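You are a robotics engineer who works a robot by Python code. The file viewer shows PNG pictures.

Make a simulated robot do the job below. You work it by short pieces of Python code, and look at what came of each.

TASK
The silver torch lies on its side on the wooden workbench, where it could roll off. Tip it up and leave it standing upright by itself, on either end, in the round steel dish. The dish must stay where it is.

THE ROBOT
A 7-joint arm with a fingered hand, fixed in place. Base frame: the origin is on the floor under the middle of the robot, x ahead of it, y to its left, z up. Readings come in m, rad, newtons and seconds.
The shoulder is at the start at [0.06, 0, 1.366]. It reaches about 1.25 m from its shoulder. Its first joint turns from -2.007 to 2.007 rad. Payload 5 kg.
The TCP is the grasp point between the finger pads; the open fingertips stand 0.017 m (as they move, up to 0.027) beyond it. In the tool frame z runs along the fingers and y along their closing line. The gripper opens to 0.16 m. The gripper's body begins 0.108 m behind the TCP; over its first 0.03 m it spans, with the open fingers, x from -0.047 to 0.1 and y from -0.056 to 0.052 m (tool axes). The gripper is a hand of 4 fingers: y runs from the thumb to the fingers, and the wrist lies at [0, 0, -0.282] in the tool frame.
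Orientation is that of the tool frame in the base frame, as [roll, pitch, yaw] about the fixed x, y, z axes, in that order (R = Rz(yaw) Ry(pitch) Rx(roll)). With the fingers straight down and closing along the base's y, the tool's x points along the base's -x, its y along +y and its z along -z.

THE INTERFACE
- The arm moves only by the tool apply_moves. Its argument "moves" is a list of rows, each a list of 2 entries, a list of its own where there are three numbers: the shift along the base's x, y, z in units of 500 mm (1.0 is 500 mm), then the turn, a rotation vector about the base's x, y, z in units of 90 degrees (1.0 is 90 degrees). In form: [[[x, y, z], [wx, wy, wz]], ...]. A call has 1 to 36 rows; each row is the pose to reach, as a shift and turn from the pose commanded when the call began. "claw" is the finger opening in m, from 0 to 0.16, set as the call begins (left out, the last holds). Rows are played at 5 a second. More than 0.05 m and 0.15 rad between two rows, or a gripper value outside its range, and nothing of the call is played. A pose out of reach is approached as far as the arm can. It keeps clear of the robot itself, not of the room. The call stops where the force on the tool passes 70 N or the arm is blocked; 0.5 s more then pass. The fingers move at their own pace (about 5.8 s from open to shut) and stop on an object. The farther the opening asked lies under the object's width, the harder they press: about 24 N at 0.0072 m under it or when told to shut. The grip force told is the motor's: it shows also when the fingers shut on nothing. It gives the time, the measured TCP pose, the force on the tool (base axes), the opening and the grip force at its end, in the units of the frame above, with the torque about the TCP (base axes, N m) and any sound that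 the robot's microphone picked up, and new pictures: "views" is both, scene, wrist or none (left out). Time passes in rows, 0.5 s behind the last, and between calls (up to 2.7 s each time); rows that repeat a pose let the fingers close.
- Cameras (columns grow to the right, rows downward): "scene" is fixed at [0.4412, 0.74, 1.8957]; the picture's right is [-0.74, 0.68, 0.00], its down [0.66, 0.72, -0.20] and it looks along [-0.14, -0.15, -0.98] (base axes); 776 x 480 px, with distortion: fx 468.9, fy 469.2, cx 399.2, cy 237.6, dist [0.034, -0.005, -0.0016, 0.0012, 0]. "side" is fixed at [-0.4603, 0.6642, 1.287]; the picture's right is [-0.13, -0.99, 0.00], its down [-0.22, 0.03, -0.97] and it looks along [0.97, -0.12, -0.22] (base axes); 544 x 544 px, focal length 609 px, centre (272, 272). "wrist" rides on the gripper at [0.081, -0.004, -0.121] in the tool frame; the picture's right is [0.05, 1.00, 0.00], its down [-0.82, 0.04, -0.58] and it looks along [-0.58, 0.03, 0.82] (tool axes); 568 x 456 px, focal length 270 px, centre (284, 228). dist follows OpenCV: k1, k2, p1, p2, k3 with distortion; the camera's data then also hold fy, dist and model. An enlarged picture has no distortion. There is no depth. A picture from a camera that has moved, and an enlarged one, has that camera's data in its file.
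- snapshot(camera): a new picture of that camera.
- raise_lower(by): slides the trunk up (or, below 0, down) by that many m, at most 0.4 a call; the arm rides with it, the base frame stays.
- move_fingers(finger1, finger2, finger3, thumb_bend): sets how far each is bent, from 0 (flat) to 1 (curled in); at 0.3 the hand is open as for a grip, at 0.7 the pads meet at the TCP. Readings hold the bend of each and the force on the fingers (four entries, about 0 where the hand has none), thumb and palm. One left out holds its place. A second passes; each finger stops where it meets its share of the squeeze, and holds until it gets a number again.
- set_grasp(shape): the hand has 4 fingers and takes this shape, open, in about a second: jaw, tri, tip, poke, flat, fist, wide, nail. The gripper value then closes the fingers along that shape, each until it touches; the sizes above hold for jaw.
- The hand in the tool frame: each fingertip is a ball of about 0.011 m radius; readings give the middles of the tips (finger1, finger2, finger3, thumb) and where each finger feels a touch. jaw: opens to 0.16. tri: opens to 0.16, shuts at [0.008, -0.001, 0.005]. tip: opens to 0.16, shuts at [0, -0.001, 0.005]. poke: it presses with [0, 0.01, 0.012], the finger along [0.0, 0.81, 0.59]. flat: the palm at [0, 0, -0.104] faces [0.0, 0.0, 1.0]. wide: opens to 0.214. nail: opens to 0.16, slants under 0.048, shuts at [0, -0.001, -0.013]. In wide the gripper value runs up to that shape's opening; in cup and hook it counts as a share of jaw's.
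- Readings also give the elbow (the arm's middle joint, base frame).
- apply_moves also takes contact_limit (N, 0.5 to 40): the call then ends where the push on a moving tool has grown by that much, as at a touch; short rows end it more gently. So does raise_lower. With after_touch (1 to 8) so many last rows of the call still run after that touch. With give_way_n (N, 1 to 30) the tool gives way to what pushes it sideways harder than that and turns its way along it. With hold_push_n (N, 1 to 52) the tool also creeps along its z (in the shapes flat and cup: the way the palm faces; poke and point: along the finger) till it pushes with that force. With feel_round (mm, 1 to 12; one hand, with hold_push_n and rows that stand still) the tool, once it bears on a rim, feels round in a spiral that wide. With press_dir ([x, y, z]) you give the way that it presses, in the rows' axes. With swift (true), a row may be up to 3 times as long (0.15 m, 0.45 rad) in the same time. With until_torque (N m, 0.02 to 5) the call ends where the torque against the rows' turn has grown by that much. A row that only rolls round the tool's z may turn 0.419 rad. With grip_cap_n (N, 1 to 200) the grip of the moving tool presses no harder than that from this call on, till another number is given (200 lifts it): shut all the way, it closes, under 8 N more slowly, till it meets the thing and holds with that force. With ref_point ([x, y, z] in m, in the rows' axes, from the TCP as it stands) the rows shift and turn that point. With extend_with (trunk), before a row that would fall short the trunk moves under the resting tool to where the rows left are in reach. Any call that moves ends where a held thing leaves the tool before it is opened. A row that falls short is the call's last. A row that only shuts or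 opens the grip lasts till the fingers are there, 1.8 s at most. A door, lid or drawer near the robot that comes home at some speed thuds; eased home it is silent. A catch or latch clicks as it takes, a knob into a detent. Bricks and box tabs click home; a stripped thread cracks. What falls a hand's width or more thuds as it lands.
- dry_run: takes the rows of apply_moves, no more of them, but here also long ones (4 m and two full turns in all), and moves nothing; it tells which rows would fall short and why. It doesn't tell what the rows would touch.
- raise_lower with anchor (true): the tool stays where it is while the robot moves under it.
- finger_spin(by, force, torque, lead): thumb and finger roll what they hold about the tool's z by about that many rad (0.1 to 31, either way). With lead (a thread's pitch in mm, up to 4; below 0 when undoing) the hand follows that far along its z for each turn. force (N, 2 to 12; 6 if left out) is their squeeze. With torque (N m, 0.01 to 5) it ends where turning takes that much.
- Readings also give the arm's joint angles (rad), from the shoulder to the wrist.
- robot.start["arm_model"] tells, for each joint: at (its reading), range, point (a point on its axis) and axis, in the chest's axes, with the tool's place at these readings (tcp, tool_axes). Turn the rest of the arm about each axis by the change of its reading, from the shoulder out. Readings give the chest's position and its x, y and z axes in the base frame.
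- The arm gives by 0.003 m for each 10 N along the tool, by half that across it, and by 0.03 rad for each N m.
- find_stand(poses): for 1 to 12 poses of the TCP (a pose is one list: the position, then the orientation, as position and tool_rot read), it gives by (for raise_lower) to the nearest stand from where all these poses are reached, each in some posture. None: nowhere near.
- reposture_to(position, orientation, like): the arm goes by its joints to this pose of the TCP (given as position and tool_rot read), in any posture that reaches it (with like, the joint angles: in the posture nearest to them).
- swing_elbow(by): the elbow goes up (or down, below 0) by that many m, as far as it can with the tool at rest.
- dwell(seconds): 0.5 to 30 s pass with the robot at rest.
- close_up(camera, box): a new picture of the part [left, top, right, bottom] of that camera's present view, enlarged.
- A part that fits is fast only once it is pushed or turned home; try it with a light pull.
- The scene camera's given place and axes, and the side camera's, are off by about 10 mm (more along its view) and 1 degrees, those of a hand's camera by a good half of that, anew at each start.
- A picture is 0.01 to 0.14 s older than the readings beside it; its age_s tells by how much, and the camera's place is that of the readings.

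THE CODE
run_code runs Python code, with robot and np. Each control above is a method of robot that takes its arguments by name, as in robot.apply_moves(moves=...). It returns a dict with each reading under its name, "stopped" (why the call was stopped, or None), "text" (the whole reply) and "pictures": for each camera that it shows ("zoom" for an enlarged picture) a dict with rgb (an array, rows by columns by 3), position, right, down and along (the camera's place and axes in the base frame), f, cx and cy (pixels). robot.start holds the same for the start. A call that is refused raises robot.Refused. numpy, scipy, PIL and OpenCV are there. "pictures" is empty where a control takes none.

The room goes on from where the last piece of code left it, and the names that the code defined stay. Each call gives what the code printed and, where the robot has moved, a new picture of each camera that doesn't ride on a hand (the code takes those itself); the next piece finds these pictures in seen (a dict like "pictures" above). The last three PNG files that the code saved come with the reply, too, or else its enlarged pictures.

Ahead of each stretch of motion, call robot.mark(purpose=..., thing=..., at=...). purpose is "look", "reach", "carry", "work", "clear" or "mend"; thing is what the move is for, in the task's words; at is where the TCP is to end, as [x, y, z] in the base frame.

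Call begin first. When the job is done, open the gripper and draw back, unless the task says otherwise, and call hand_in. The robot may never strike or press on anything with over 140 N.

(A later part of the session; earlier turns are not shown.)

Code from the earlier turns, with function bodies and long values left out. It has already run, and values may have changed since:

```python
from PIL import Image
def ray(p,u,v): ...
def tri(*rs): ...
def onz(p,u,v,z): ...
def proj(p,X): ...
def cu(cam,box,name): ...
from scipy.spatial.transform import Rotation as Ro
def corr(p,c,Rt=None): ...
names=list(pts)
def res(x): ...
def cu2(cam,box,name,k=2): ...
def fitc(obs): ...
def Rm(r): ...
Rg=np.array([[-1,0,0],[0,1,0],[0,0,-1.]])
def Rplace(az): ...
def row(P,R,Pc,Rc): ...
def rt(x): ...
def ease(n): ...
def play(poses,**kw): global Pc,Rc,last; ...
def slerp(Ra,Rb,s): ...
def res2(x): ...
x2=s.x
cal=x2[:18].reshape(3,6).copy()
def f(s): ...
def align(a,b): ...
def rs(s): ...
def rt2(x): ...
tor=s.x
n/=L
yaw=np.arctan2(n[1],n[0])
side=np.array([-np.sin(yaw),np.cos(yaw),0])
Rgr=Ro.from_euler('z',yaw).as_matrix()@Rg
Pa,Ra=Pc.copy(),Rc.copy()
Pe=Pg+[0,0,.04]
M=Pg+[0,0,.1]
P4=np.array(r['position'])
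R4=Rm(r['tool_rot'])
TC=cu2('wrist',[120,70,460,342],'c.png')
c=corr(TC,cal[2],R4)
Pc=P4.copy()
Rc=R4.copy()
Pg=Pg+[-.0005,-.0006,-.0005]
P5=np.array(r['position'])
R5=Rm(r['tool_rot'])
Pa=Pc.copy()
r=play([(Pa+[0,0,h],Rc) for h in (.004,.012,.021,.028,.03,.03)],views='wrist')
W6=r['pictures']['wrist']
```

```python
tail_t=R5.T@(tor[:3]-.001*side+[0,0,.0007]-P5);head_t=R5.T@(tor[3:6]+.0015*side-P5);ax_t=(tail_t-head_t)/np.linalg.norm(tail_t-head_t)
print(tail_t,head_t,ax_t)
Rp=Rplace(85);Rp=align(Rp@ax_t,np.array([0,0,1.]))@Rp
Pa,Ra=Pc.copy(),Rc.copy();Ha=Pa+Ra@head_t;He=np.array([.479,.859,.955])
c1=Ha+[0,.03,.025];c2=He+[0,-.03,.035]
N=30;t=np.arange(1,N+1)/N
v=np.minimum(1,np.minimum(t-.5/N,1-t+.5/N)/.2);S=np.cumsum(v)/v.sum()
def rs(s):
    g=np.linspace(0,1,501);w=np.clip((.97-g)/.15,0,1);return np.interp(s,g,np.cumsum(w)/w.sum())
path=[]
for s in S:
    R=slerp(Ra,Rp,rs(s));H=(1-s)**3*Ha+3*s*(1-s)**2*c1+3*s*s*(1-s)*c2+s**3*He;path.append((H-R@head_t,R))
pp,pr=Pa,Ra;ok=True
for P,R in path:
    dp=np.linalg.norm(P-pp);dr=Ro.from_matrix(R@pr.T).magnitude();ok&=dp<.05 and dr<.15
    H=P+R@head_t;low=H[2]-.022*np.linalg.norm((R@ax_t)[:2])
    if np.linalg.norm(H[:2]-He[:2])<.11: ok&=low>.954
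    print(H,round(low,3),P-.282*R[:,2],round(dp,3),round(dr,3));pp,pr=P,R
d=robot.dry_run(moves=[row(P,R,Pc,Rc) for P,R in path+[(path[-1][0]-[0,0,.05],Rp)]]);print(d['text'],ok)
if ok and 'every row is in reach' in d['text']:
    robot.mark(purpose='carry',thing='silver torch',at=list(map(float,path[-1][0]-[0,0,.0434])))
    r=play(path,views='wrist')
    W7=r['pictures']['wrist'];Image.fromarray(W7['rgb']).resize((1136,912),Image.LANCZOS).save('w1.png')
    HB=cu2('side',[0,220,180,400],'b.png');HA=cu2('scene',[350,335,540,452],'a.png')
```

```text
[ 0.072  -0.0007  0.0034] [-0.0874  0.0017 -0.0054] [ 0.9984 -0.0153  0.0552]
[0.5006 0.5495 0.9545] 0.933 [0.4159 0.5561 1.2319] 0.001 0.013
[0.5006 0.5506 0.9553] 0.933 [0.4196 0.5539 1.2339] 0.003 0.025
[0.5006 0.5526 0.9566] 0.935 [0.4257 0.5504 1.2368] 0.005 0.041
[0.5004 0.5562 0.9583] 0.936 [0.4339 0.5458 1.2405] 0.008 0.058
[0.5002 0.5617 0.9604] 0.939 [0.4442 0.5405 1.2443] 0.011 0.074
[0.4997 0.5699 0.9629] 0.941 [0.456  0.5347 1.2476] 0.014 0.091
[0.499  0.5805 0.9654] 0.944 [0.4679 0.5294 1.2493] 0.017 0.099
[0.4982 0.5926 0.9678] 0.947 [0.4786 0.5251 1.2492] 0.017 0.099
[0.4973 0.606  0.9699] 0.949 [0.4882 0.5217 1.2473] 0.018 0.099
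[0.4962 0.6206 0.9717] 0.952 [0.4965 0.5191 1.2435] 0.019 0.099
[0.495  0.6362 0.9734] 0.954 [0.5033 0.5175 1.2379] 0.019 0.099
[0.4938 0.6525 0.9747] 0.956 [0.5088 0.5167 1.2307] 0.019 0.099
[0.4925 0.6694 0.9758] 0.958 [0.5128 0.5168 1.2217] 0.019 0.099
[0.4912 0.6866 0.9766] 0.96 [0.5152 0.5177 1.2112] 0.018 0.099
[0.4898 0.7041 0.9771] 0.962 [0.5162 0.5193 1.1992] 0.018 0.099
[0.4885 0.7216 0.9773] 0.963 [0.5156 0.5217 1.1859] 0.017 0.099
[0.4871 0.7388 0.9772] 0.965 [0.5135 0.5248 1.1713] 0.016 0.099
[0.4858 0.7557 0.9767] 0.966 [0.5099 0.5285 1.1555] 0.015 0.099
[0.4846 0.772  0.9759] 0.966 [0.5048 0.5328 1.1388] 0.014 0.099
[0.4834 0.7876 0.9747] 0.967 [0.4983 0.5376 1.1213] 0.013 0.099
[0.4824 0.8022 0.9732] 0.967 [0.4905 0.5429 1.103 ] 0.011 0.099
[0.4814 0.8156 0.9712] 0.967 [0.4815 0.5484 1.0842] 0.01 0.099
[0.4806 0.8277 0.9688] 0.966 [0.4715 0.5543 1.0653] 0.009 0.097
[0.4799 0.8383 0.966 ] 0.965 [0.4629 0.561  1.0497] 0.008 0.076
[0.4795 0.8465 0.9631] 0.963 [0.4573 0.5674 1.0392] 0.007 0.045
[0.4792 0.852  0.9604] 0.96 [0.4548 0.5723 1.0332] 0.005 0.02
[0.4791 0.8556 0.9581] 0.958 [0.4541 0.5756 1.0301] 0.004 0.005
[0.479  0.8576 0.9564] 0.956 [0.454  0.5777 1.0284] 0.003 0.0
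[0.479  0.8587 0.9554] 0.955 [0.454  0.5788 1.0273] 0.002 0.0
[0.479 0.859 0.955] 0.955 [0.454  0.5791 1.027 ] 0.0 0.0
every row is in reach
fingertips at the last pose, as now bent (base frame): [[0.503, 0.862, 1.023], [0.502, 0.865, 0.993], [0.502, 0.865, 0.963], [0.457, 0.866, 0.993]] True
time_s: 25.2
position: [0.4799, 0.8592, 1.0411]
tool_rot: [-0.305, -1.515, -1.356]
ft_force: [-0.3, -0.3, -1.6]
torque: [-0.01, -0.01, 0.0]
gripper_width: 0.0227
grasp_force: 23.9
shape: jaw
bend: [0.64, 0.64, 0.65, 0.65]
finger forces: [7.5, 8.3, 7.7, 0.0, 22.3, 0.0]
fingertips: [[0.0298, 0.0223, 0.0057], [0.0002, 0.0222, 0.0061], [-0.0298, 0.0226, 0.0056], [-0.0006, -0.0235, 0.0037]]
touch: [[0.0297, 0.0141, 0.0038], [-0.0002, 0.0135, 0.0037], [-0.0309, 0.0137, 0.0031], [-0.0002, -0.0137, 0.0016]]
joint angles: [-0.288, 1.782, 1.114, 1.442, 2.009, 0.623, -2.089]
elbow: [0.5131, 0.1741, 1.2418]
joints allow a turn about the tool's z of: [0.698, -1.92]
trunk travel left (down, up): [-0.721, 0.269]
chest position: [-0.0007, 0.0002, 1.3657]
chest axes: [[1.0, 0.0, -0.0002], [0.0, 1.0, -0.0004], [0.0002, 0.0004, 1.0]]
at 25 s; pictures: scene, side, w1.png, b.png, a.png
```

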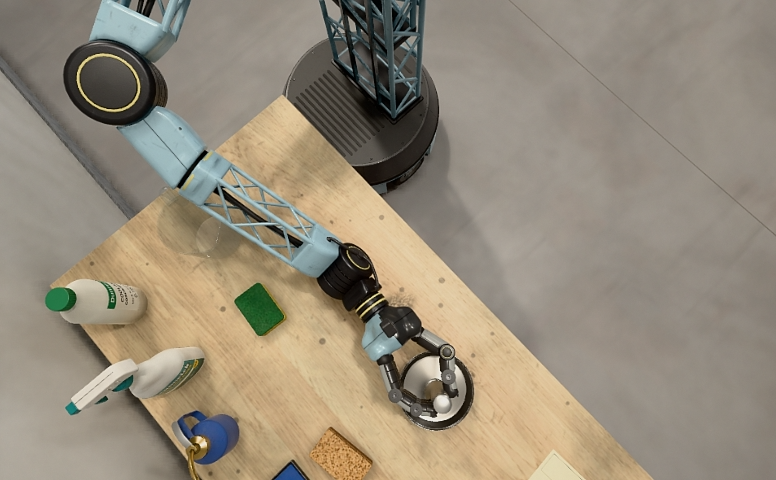

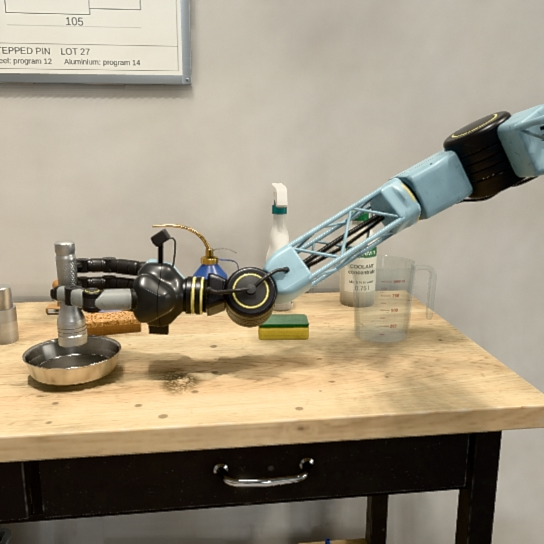

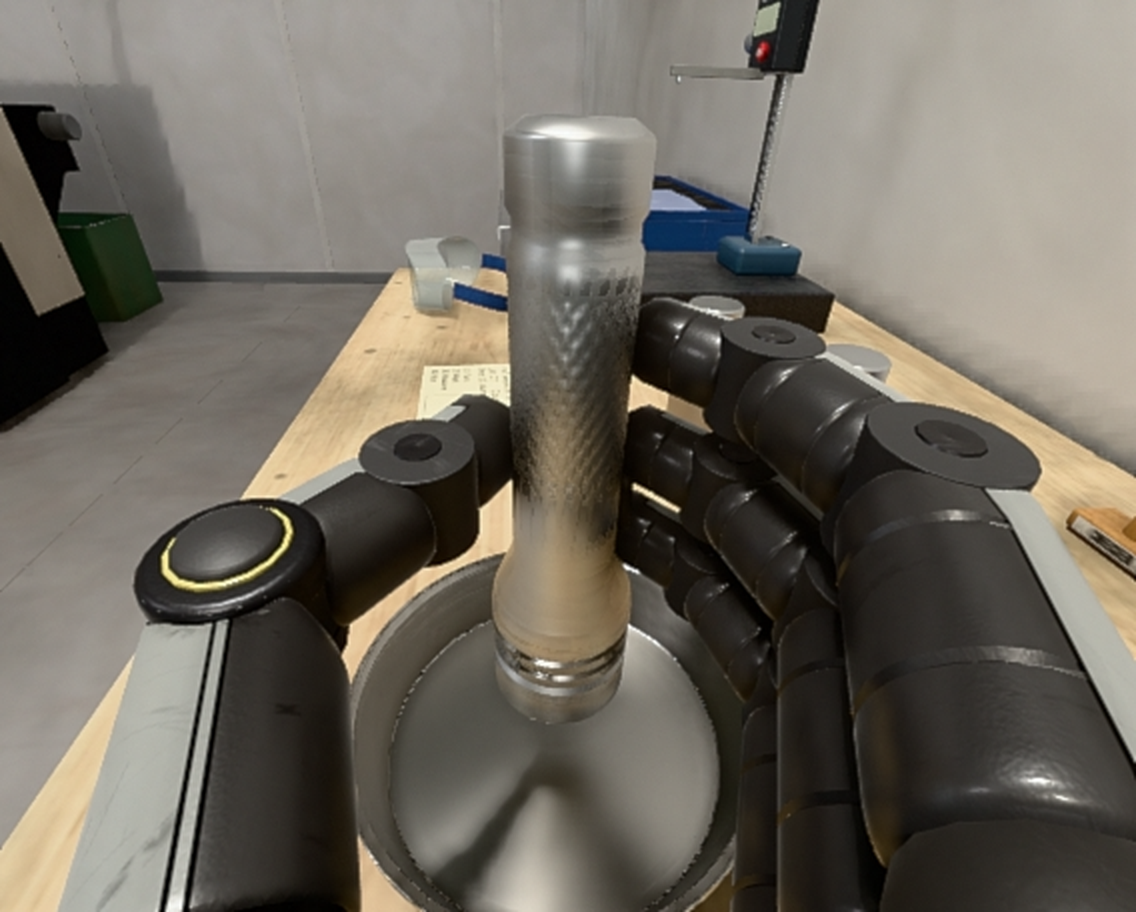

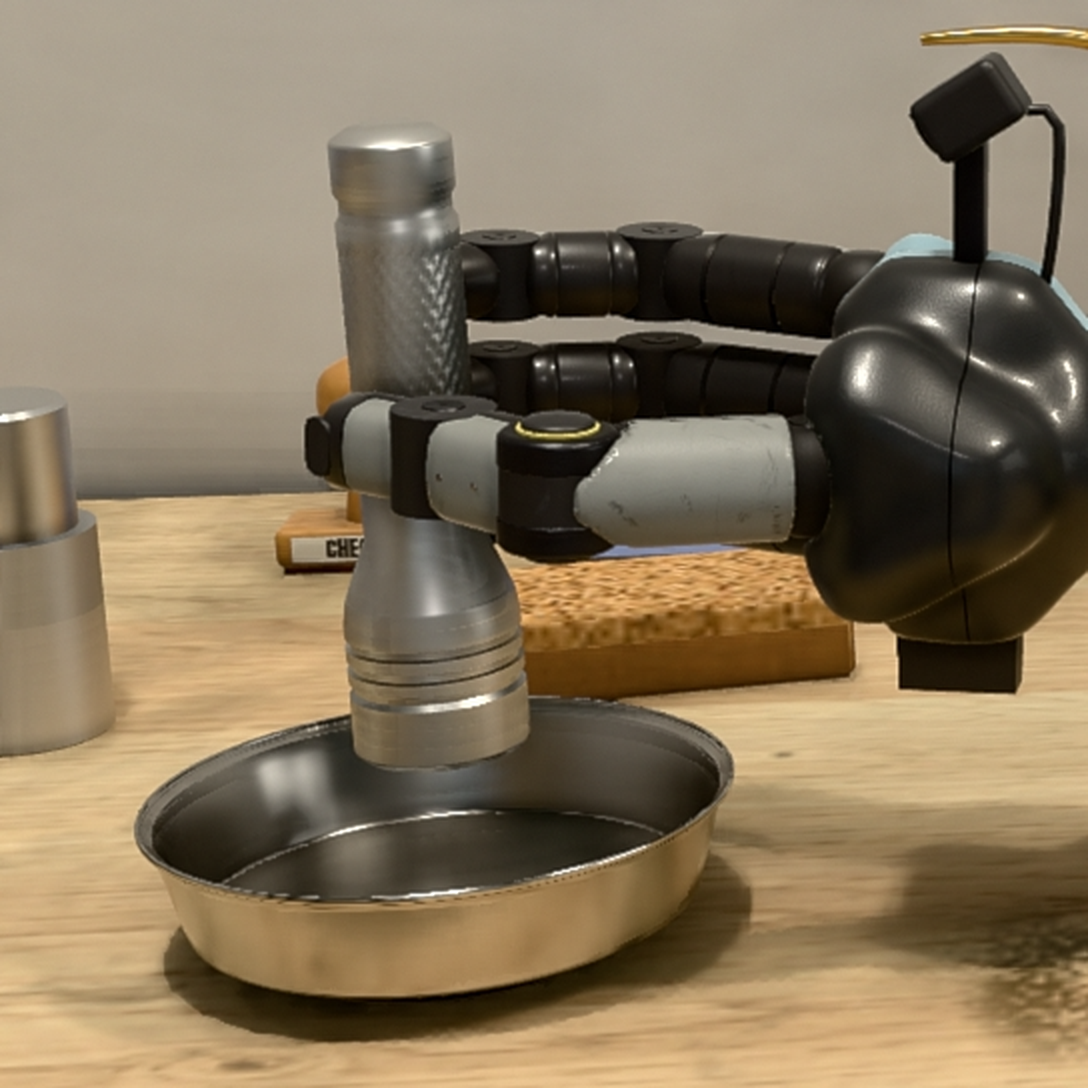

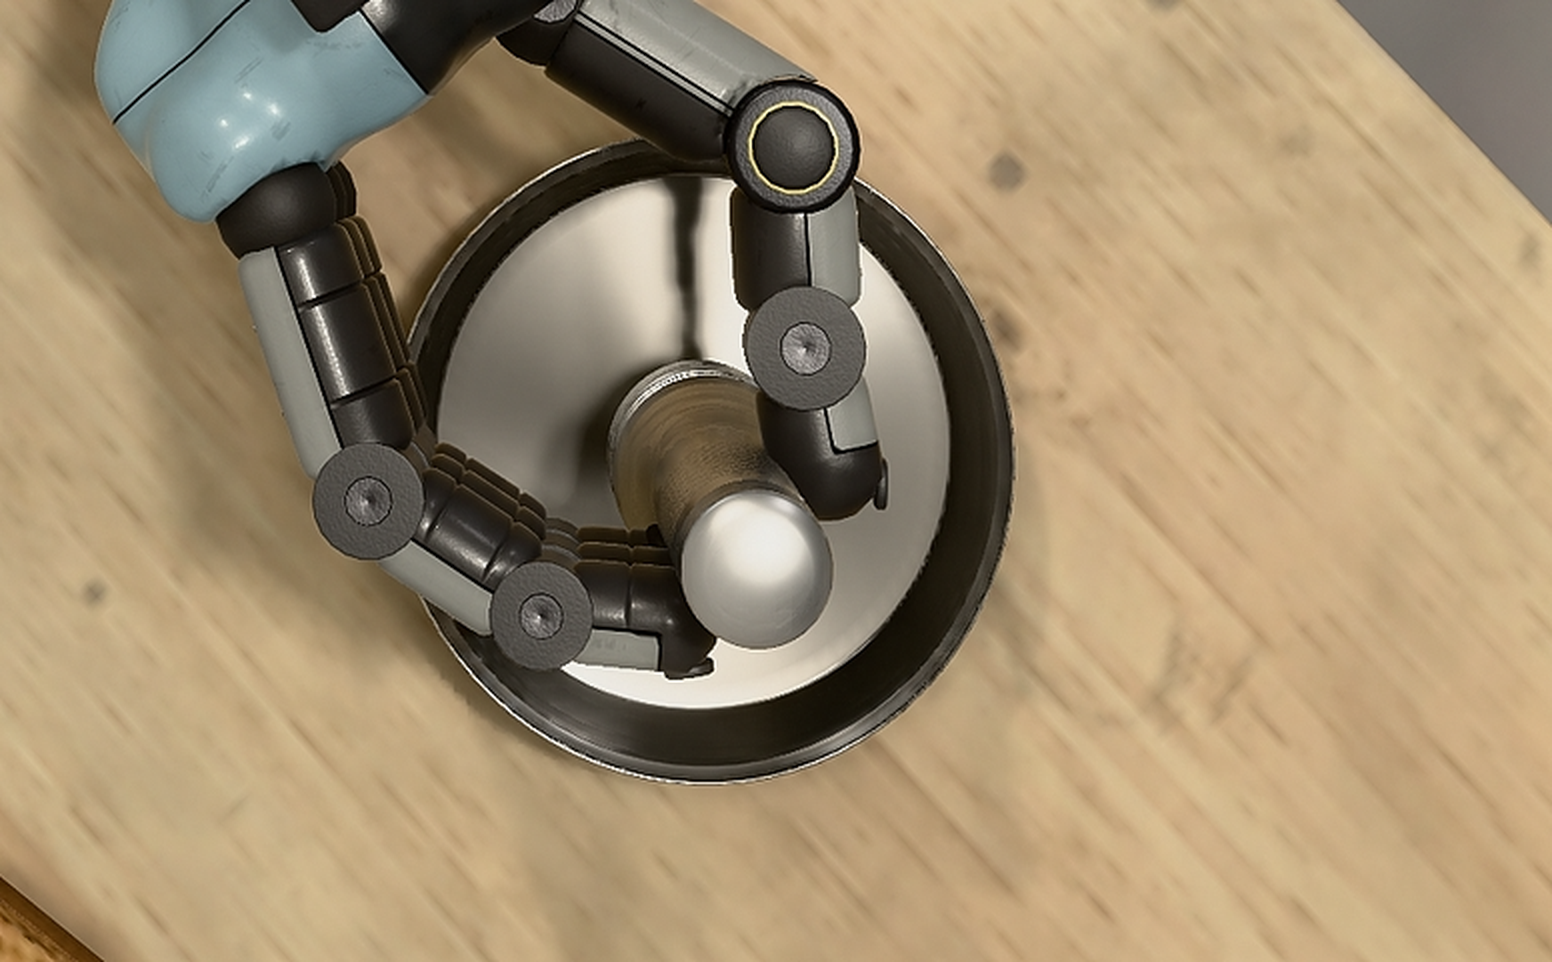

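```python
P7=np.array(r['position']);R7=Rm(r['tool_rot'])
a,b=corr(HA,cal[0]),corr(HB,cal[1])
T=tri(ray(a,757/2,569/2),ray(b,390.5/2,143/2));H=tri(ray(a,704/2,458/2),ray(b,441/2,740/2))
print(T,H,np.degrees((T[0]-H[0])[:2]/.157),P7+R7@head_t,P7+R7@tail_t)
sc=corr(robot.start['pictures']['scene'],cal[0]);sd=corr(robot.start['pictures']['side'],cal[1])
print('jug base',tri(ray(sc,219,237),ray(sd,382,333)),'rim',tri(ray(sc,190,222),ray(sd,386,260)))
print(onz(sc,197,237,.9),onz(sc,242,237,.9))
print('wrist',P7-.282*R7[:,2],'elbow',r['elbow'])
o,d=ray(b,480,345);print('block low',o+d*(.46-o[0])/d[0])
o,d=ray(sd,250,328);print('wrist low',o+d*(.45-o[0])/d[0])
JA=cu2('scene',[100,140,360,300],'a.png');JB=cu2('side',[240,140,480,380],'b.png')
```

```text
(array([0.4803, 0.8598, 1.114 ]), [np.float64(0.0003250264723494119), np.float64(0.00032502647234962736)]) (array([0.4788, 0.858 , 0.9555]), [np.float64(0.000555748450151099), np.float64(0.0005557484501508743)]) [0.5448 0.6691] [0.4801 0.8585 0.9536] [0.4803 0.8588 1.1131]
jug base (array([0.6046, 0.313 , 0.9067]), [np.float64(0.0021166744404780076), np.float64(0.002116674440478103)]) rim (array([0.6035, 0.3133, 1.0493]), [np.float64(0.0029460635688189933), np.float64(0.002946063568819041)])
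[0.6409 0.2799 0.9   ] [0.5693 0.3466 0.9   ]
wrist [0.4544 0.5788 1.0261] elbow [0.5131, 0.1741, 1.2418]
block low [0.46   0.7221 0.9704]
wrist low [0.45   0.579  0.9784]
at 25 s; pictures: a.png, b.png
```

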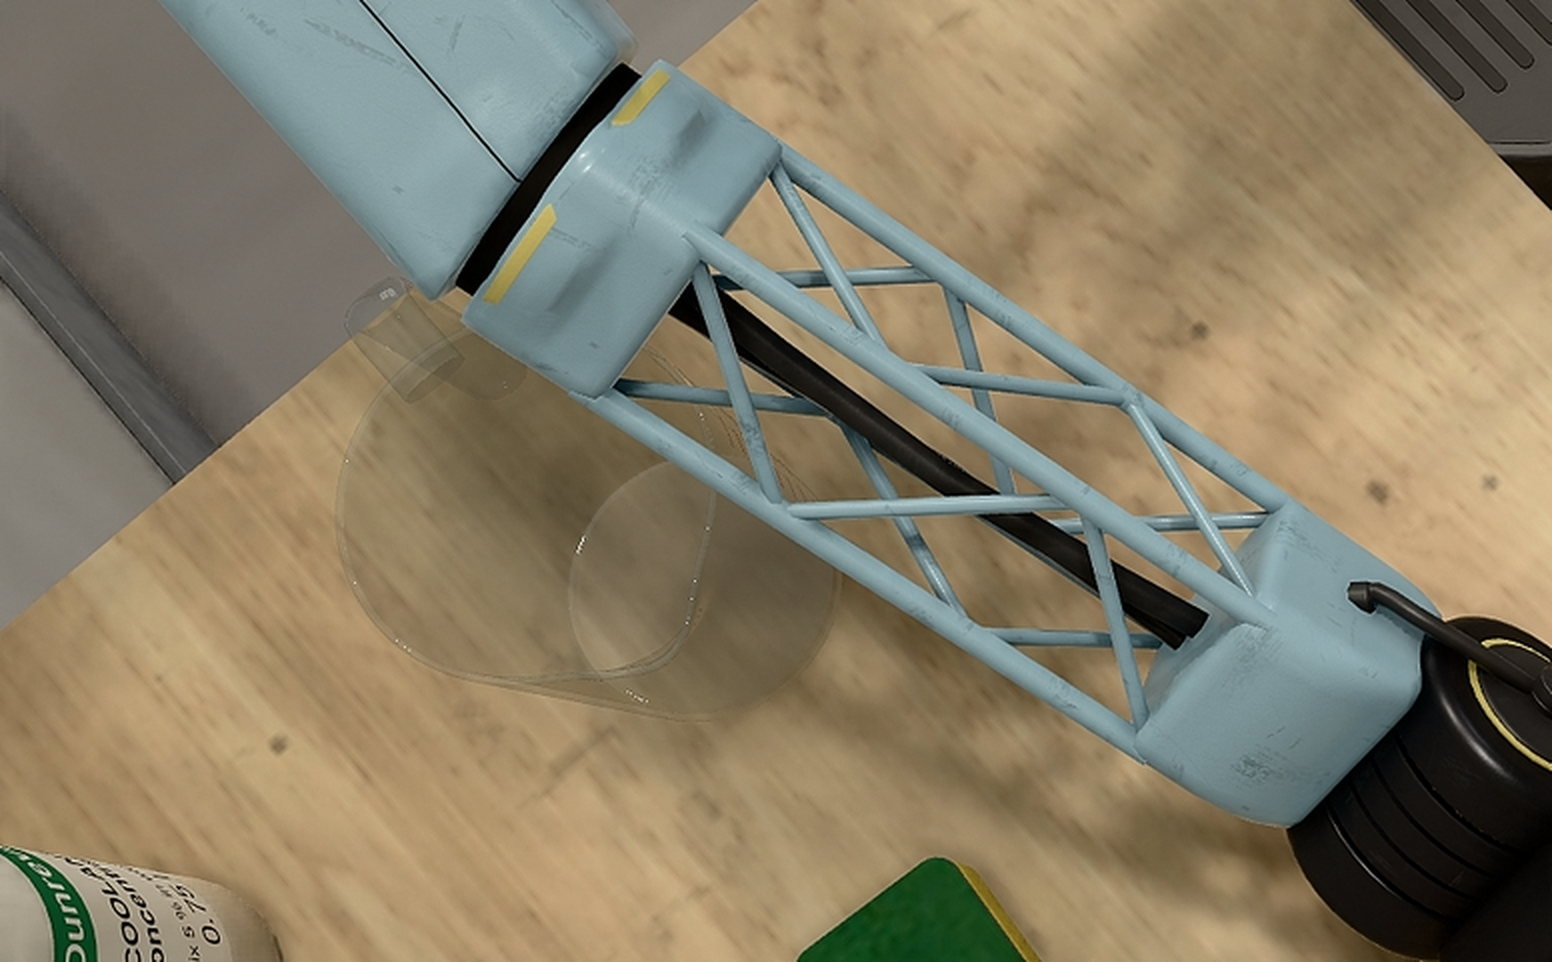

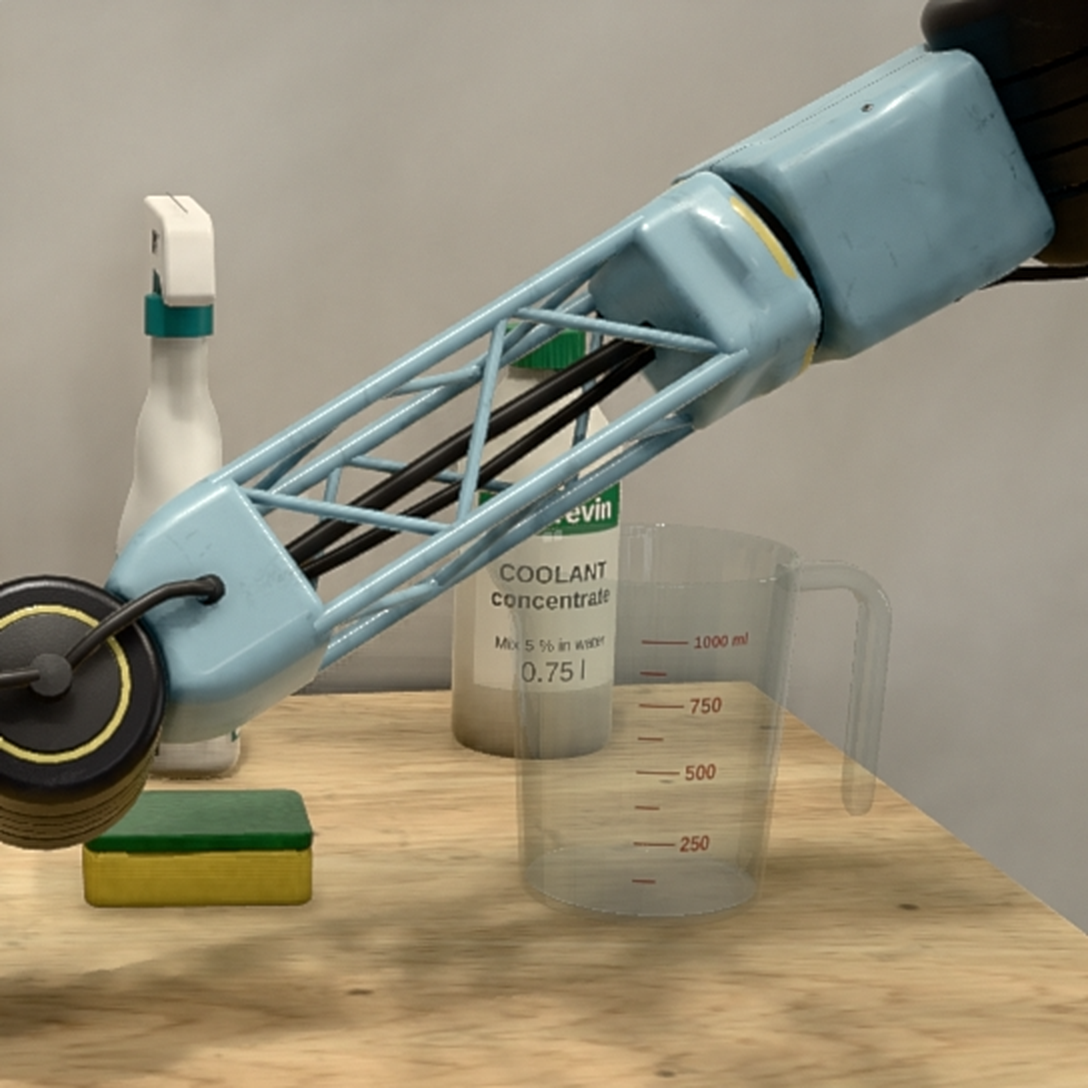

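```python
Pa=Pc.copy()
hs=[.005,.01,.015,.02,.025,.03,.034,.037,.039,.0405,.042,.0435,.045,.0465,.048]
r=play([(Pa-[0,0,h],Rc) for h in hs],contact_limit=2.5,views='wrist')
Image.fromarray(r['pictures']['wrist']['rgb']).resize((1136,912),Image.LANCZOS).save('w1.png')
HB=cu2('side',[0,220,180,400],'b.png')
```

```text
time_s: 28.1
position: [0.4795, 0.8595, 1.0032]
tool_rot: [-0.308, -1.514, -1.354]
ft_force: [-0.4, -0.2, -0.5]
torque: [0.05, 0.03, 0.0]
gripper_width: 0.0227
grasp_force: 24.3
shape: jaw
bend: [0.64, 0.64, 0.65, 0.65]
finger forces: [7.6, 8.2, 7.6, 0.0, 22.5, 0.0]
fingertips: [[0.0298, 0.0223, 0.0057], [0.0002, 0.0222, 0.0061], [-0.0298, 0.0226, 0.0056], [-0.0006, -0.0235, 0.0037]]
touch: [[0.03, 0.0149, 0.004], [-0.0001, 0.0136, 0.0046], [-0.0298, 0.0131, 0.0032], [0.0004, -0.0138, 0.0008]]
joint angles: [-0.312, 1.827, 1.087, 1.375, 1.936, 0.646, -2.028]
elbow: [0.5023, 0.1848, 1.2192]
joints allow a turn about the tool's z of: [0.698, -1.745]
trunk travel left (down, up): [-0.722, 0.268]
chest position: [-0.0007, 0.0002, 1.3657]
chest axes: [[1.0, 0.0, -0.0001], [0.0, 1.0, -0.0004], [0.0001, 0.0004, 1.0]]
stopped in row 12: the force on the tool changed by as much as was asked; the commanded pose now lies on the row's line, as far along as the tool got
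at 28 s; pictures: scene, side, w1.png, b.png
```

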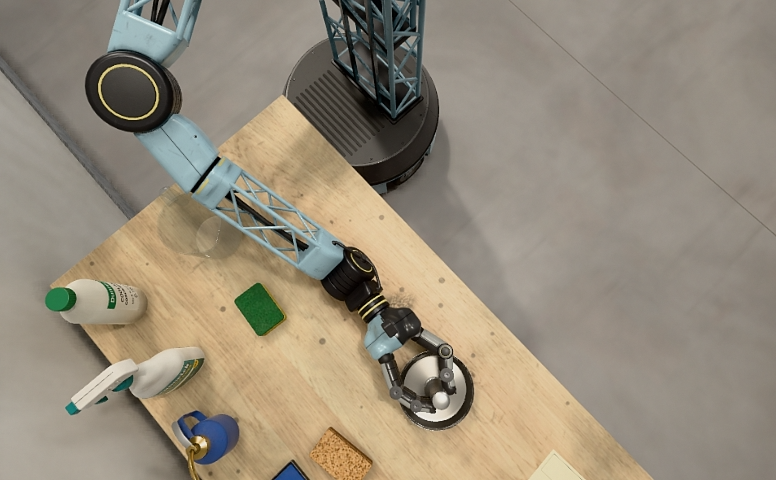

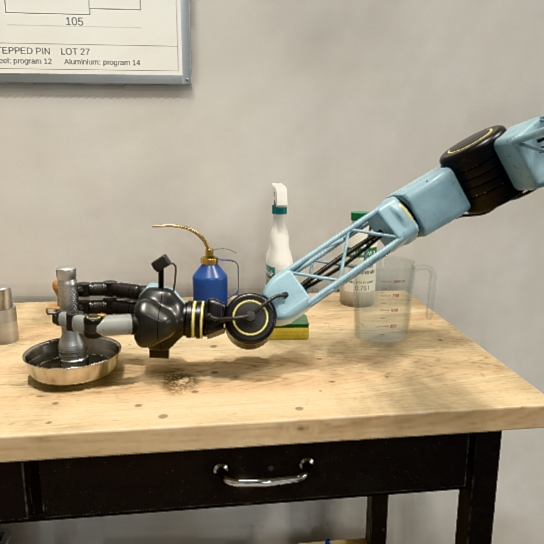

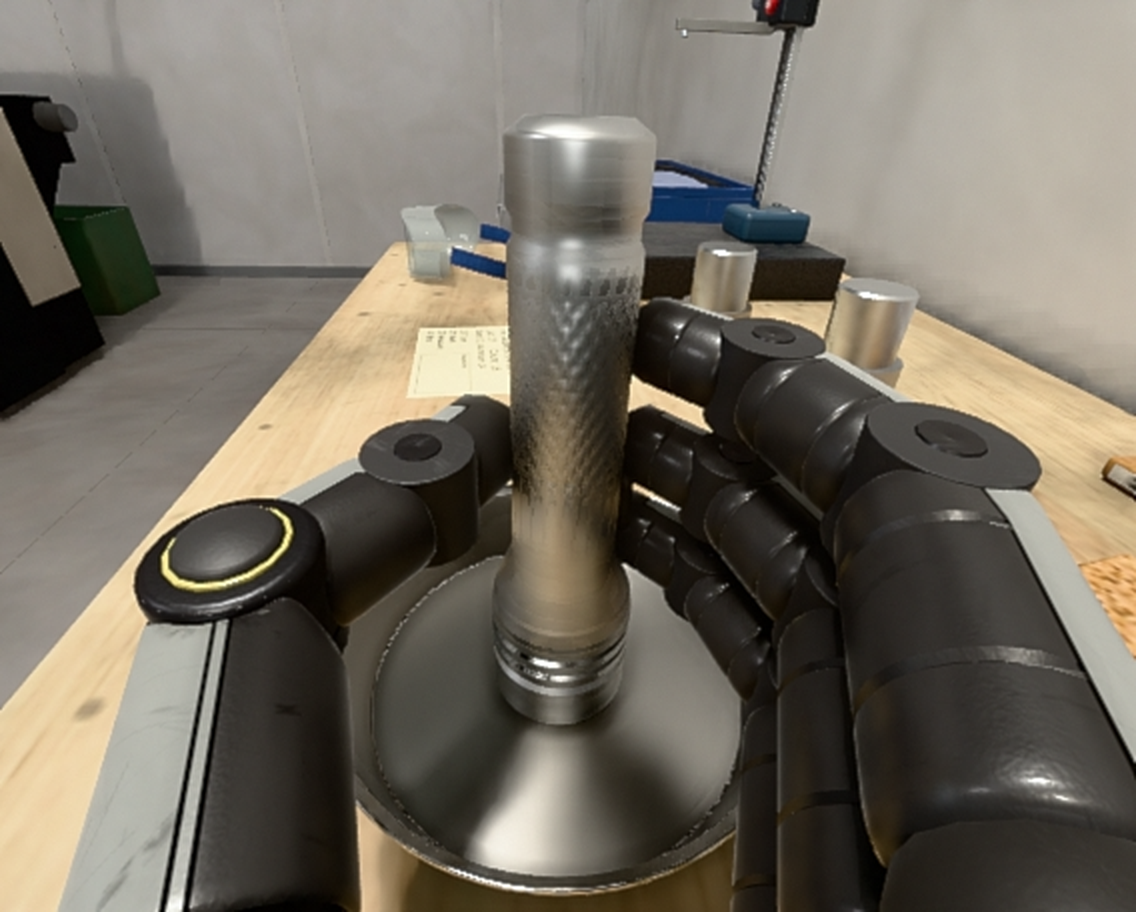

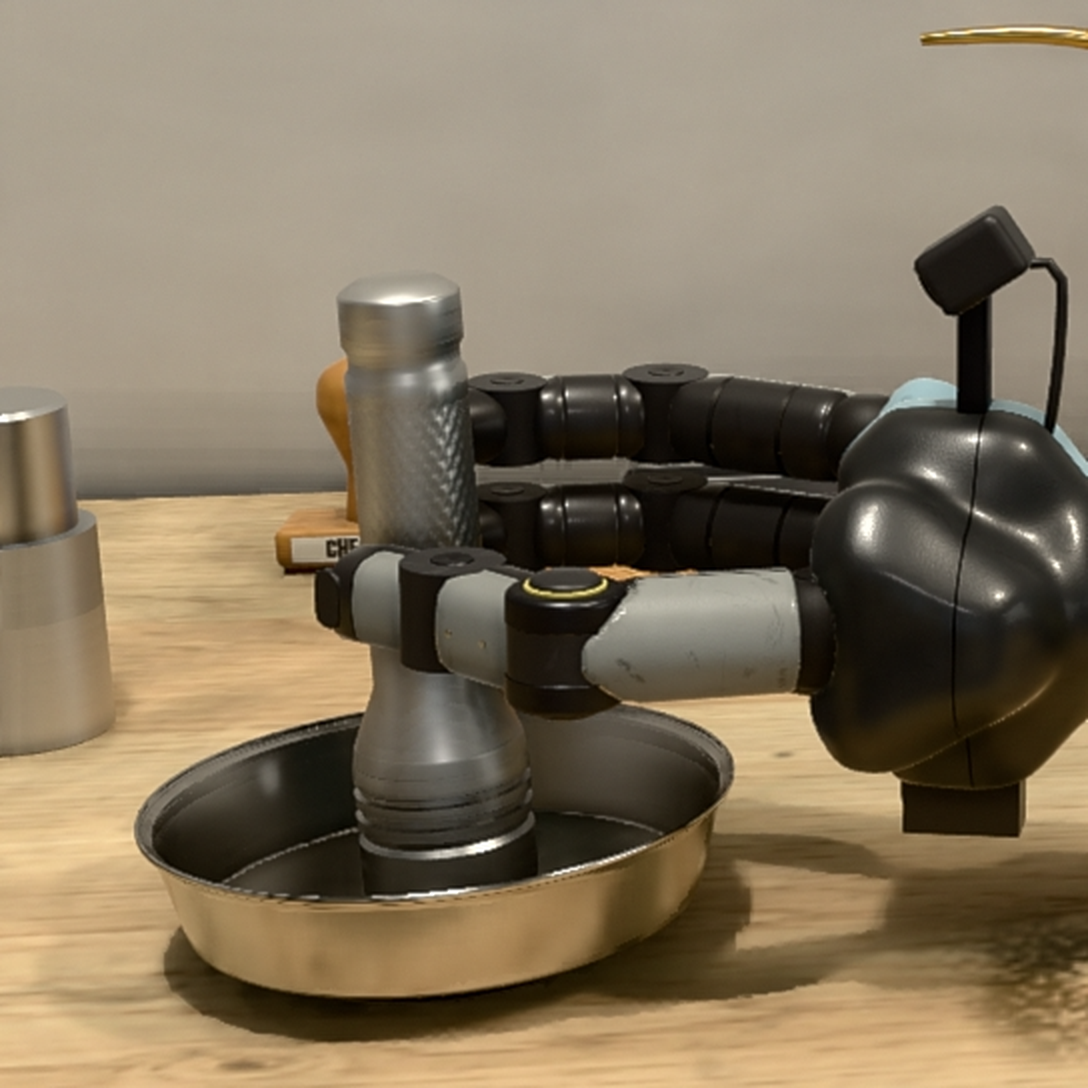

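```python
P8=np.array(r['position']);R8=Rm(r['tool_rot'])
WC=cu2('wrist',[170,270,400,454],'c.png')
c=corr(WC,cal[2],R8);i=names.index('dish');print(x2[19+3*i:22+3*i],proj(c,x2[19+3*i:22+3*i])*2,proj(c,P8+R8@head_t)*2,P8+R8@head_t)
```

```text
[0.4794 0.8585 0.9139] [544.5553 322.6949] [546.3865 312.6297] [0.4796 0.8588 0.9156]
at 28 s; pictures: c.png
```

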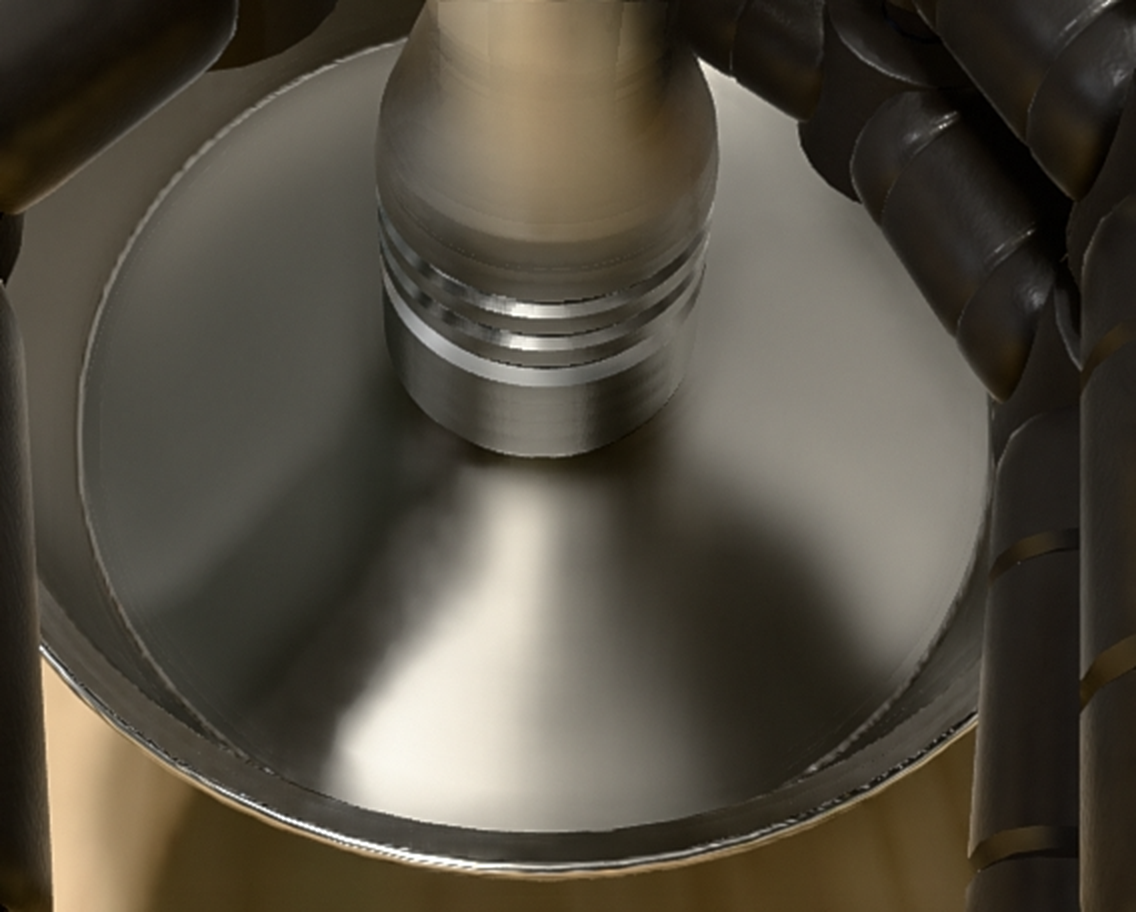

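```python
back=-np.r_[Rc[:2,2],0];back/=np.linalg.norm(back)
Pe=Pc+.11*back+[0,0,.14]
robot.mark(purpose='clear',thing='silver torch',at=list(map(float,Pe)))
r=play([(Pc,Rc)],claw=0.075,views='wrist')
Image.fromarray(r['pictures']['wrist']['rgb']).resize((1136,912),Image.LANCZOS).save('w1.png')
```

```text
time_s: 29.9
position: [0.479, 0.8591, 1.003]
tool_rot: [-0.306, -1.513, -1.358]
ft_force: [-0.3, 0.2, -0.1]
mean force: [0.09, -0.09, -0.4]
torque: [-0.03, 0.02, 0.01]
gripper_width: 0.074
grasp_force: 0.0
shape: jaw
bend: [0.52, 0.51, 0.51, 0.51]
finger forces: [0.0, 0.0, 0.0, 0.1, 0.0, 0.0]
fingertips: [[0.03, 0.0465, 0.0076], [0.0, 0.0479, 0.0067], [-0.0304, 0.0476, 0.007], [-0.0001, -0.0505, 0.0046]]
joint angles: [-0.312, 1.829, 1.087, 1.377, 1.936, 0.646, -2.03]
elbow: [0.5023, 0.1848, 1.2192]
joints allow a turn about the tool's z of: [0.698, -1.745]
trunk travel left (down, up): [-0.722, 0.268]
chest position: [-0.0008, 0.0001, 1.3657]
chest axes: [[1.0, 0.0, -0.0001], [0.0, 1.0, -0.0003], [0.0001, 0.0003, 1.0]]
at 30 s; pictures: scene, side, w1.png
```

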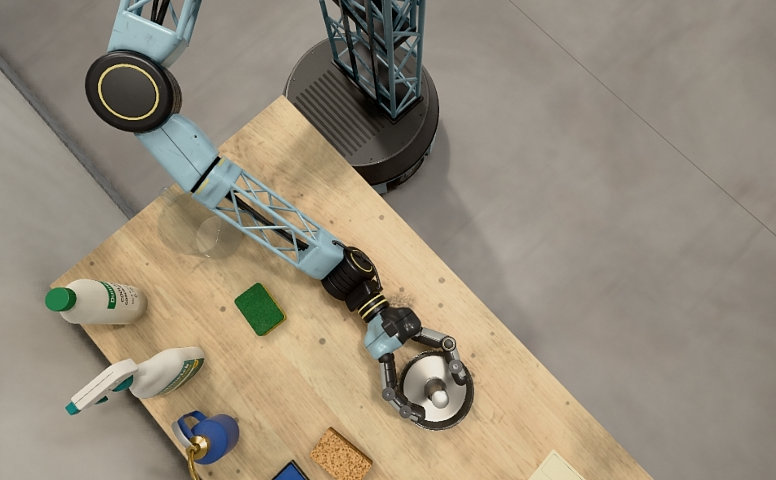

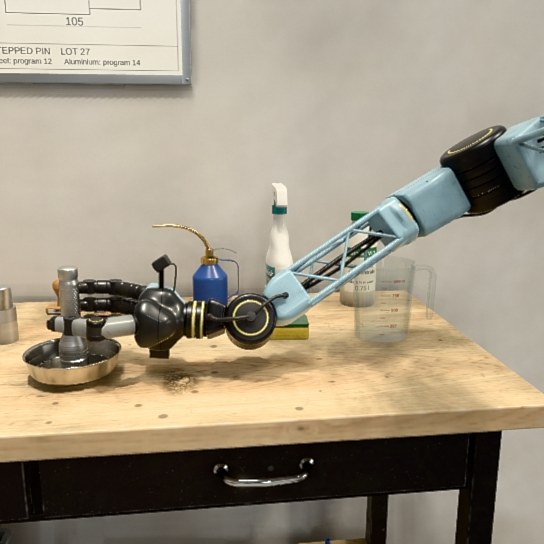

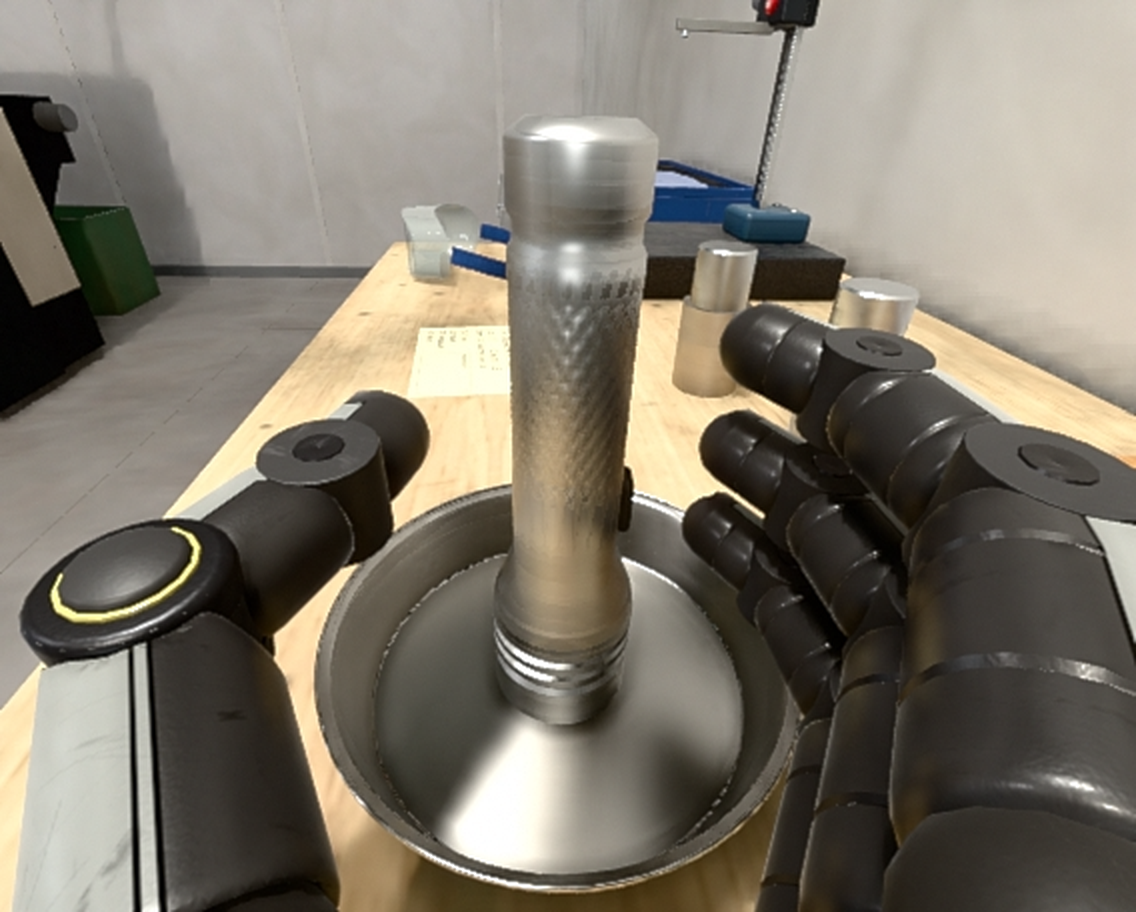

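```python
Pa=Pc.copy()
path=[(Pa+(Pe-Pa)*s,Rc) for s in ease(10)]
d=robot.dry_run(moves=[row(P,R,Pc,Rc) for P,R in path]);print(d['text'])
if 'every row is in reach' in d['text']:
    r=play(path,claw=0.135,views='wrist')
    Image.fromarray(r['pictures']['wrist']['rgb']).resize((1136,912),Image.LANCZOS).save('w1.png')
    HB=cu2('side',[0,220,180,400],'b.png');HA=cu2('scene',[350,335,540,452],'a.png')
```

```text
every row is in reach
fingertips at the last pose, as now bent (base frame): [[0.517, 0.751, 1.172], [0.518, 0.753, 1.142], [0.518, 0.755, 1.112], [0.42, 0.759, 1.144]]
time_s: 32.3
position: [0.4701, 0.7494, 1.1426]
tool_rot: [-0.313, -1.512, -1.349]
ft_force: [-0.2, -0.9, -0.8]
torque: [0.0, -0.01, 0.04]
gripper_width: 0.1336
grasp_force: 0.0
shape: jaw
bend: [0.36, 0.36, 0.36, 0.37]
finger forces: [0.0, 0.1, 0.1, 0.1, 0.1, 0.1]
fingertips: [[0.0298, 0.0793, 0.0074], [0.0004, 0.0787, 0.0059], [-0.0299, 0.0781, 0.0061], [-0.0005, -0.0811, 0.0036]]
joint angles: [-0.065, 1.595, 1.096, 1.84, 2.211, 0.677, -2.258]
elbow: [0.5565, 0.0688, 1.3343]
joints allow a turn about the tool's z of: [1.047, -1.92]
trunk travel left (down, up): [-0.722, 0.268]
chest position: [-0.0008, 0.0001, 1.365]
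chest axes: [[1.0, 0.0, 0.0], [0.0, 1.0, -0.0003], [0.0, 0.0003, 1.0]]
at 32 s; pictures: scene, side, w1.png, b.png, a.png
```

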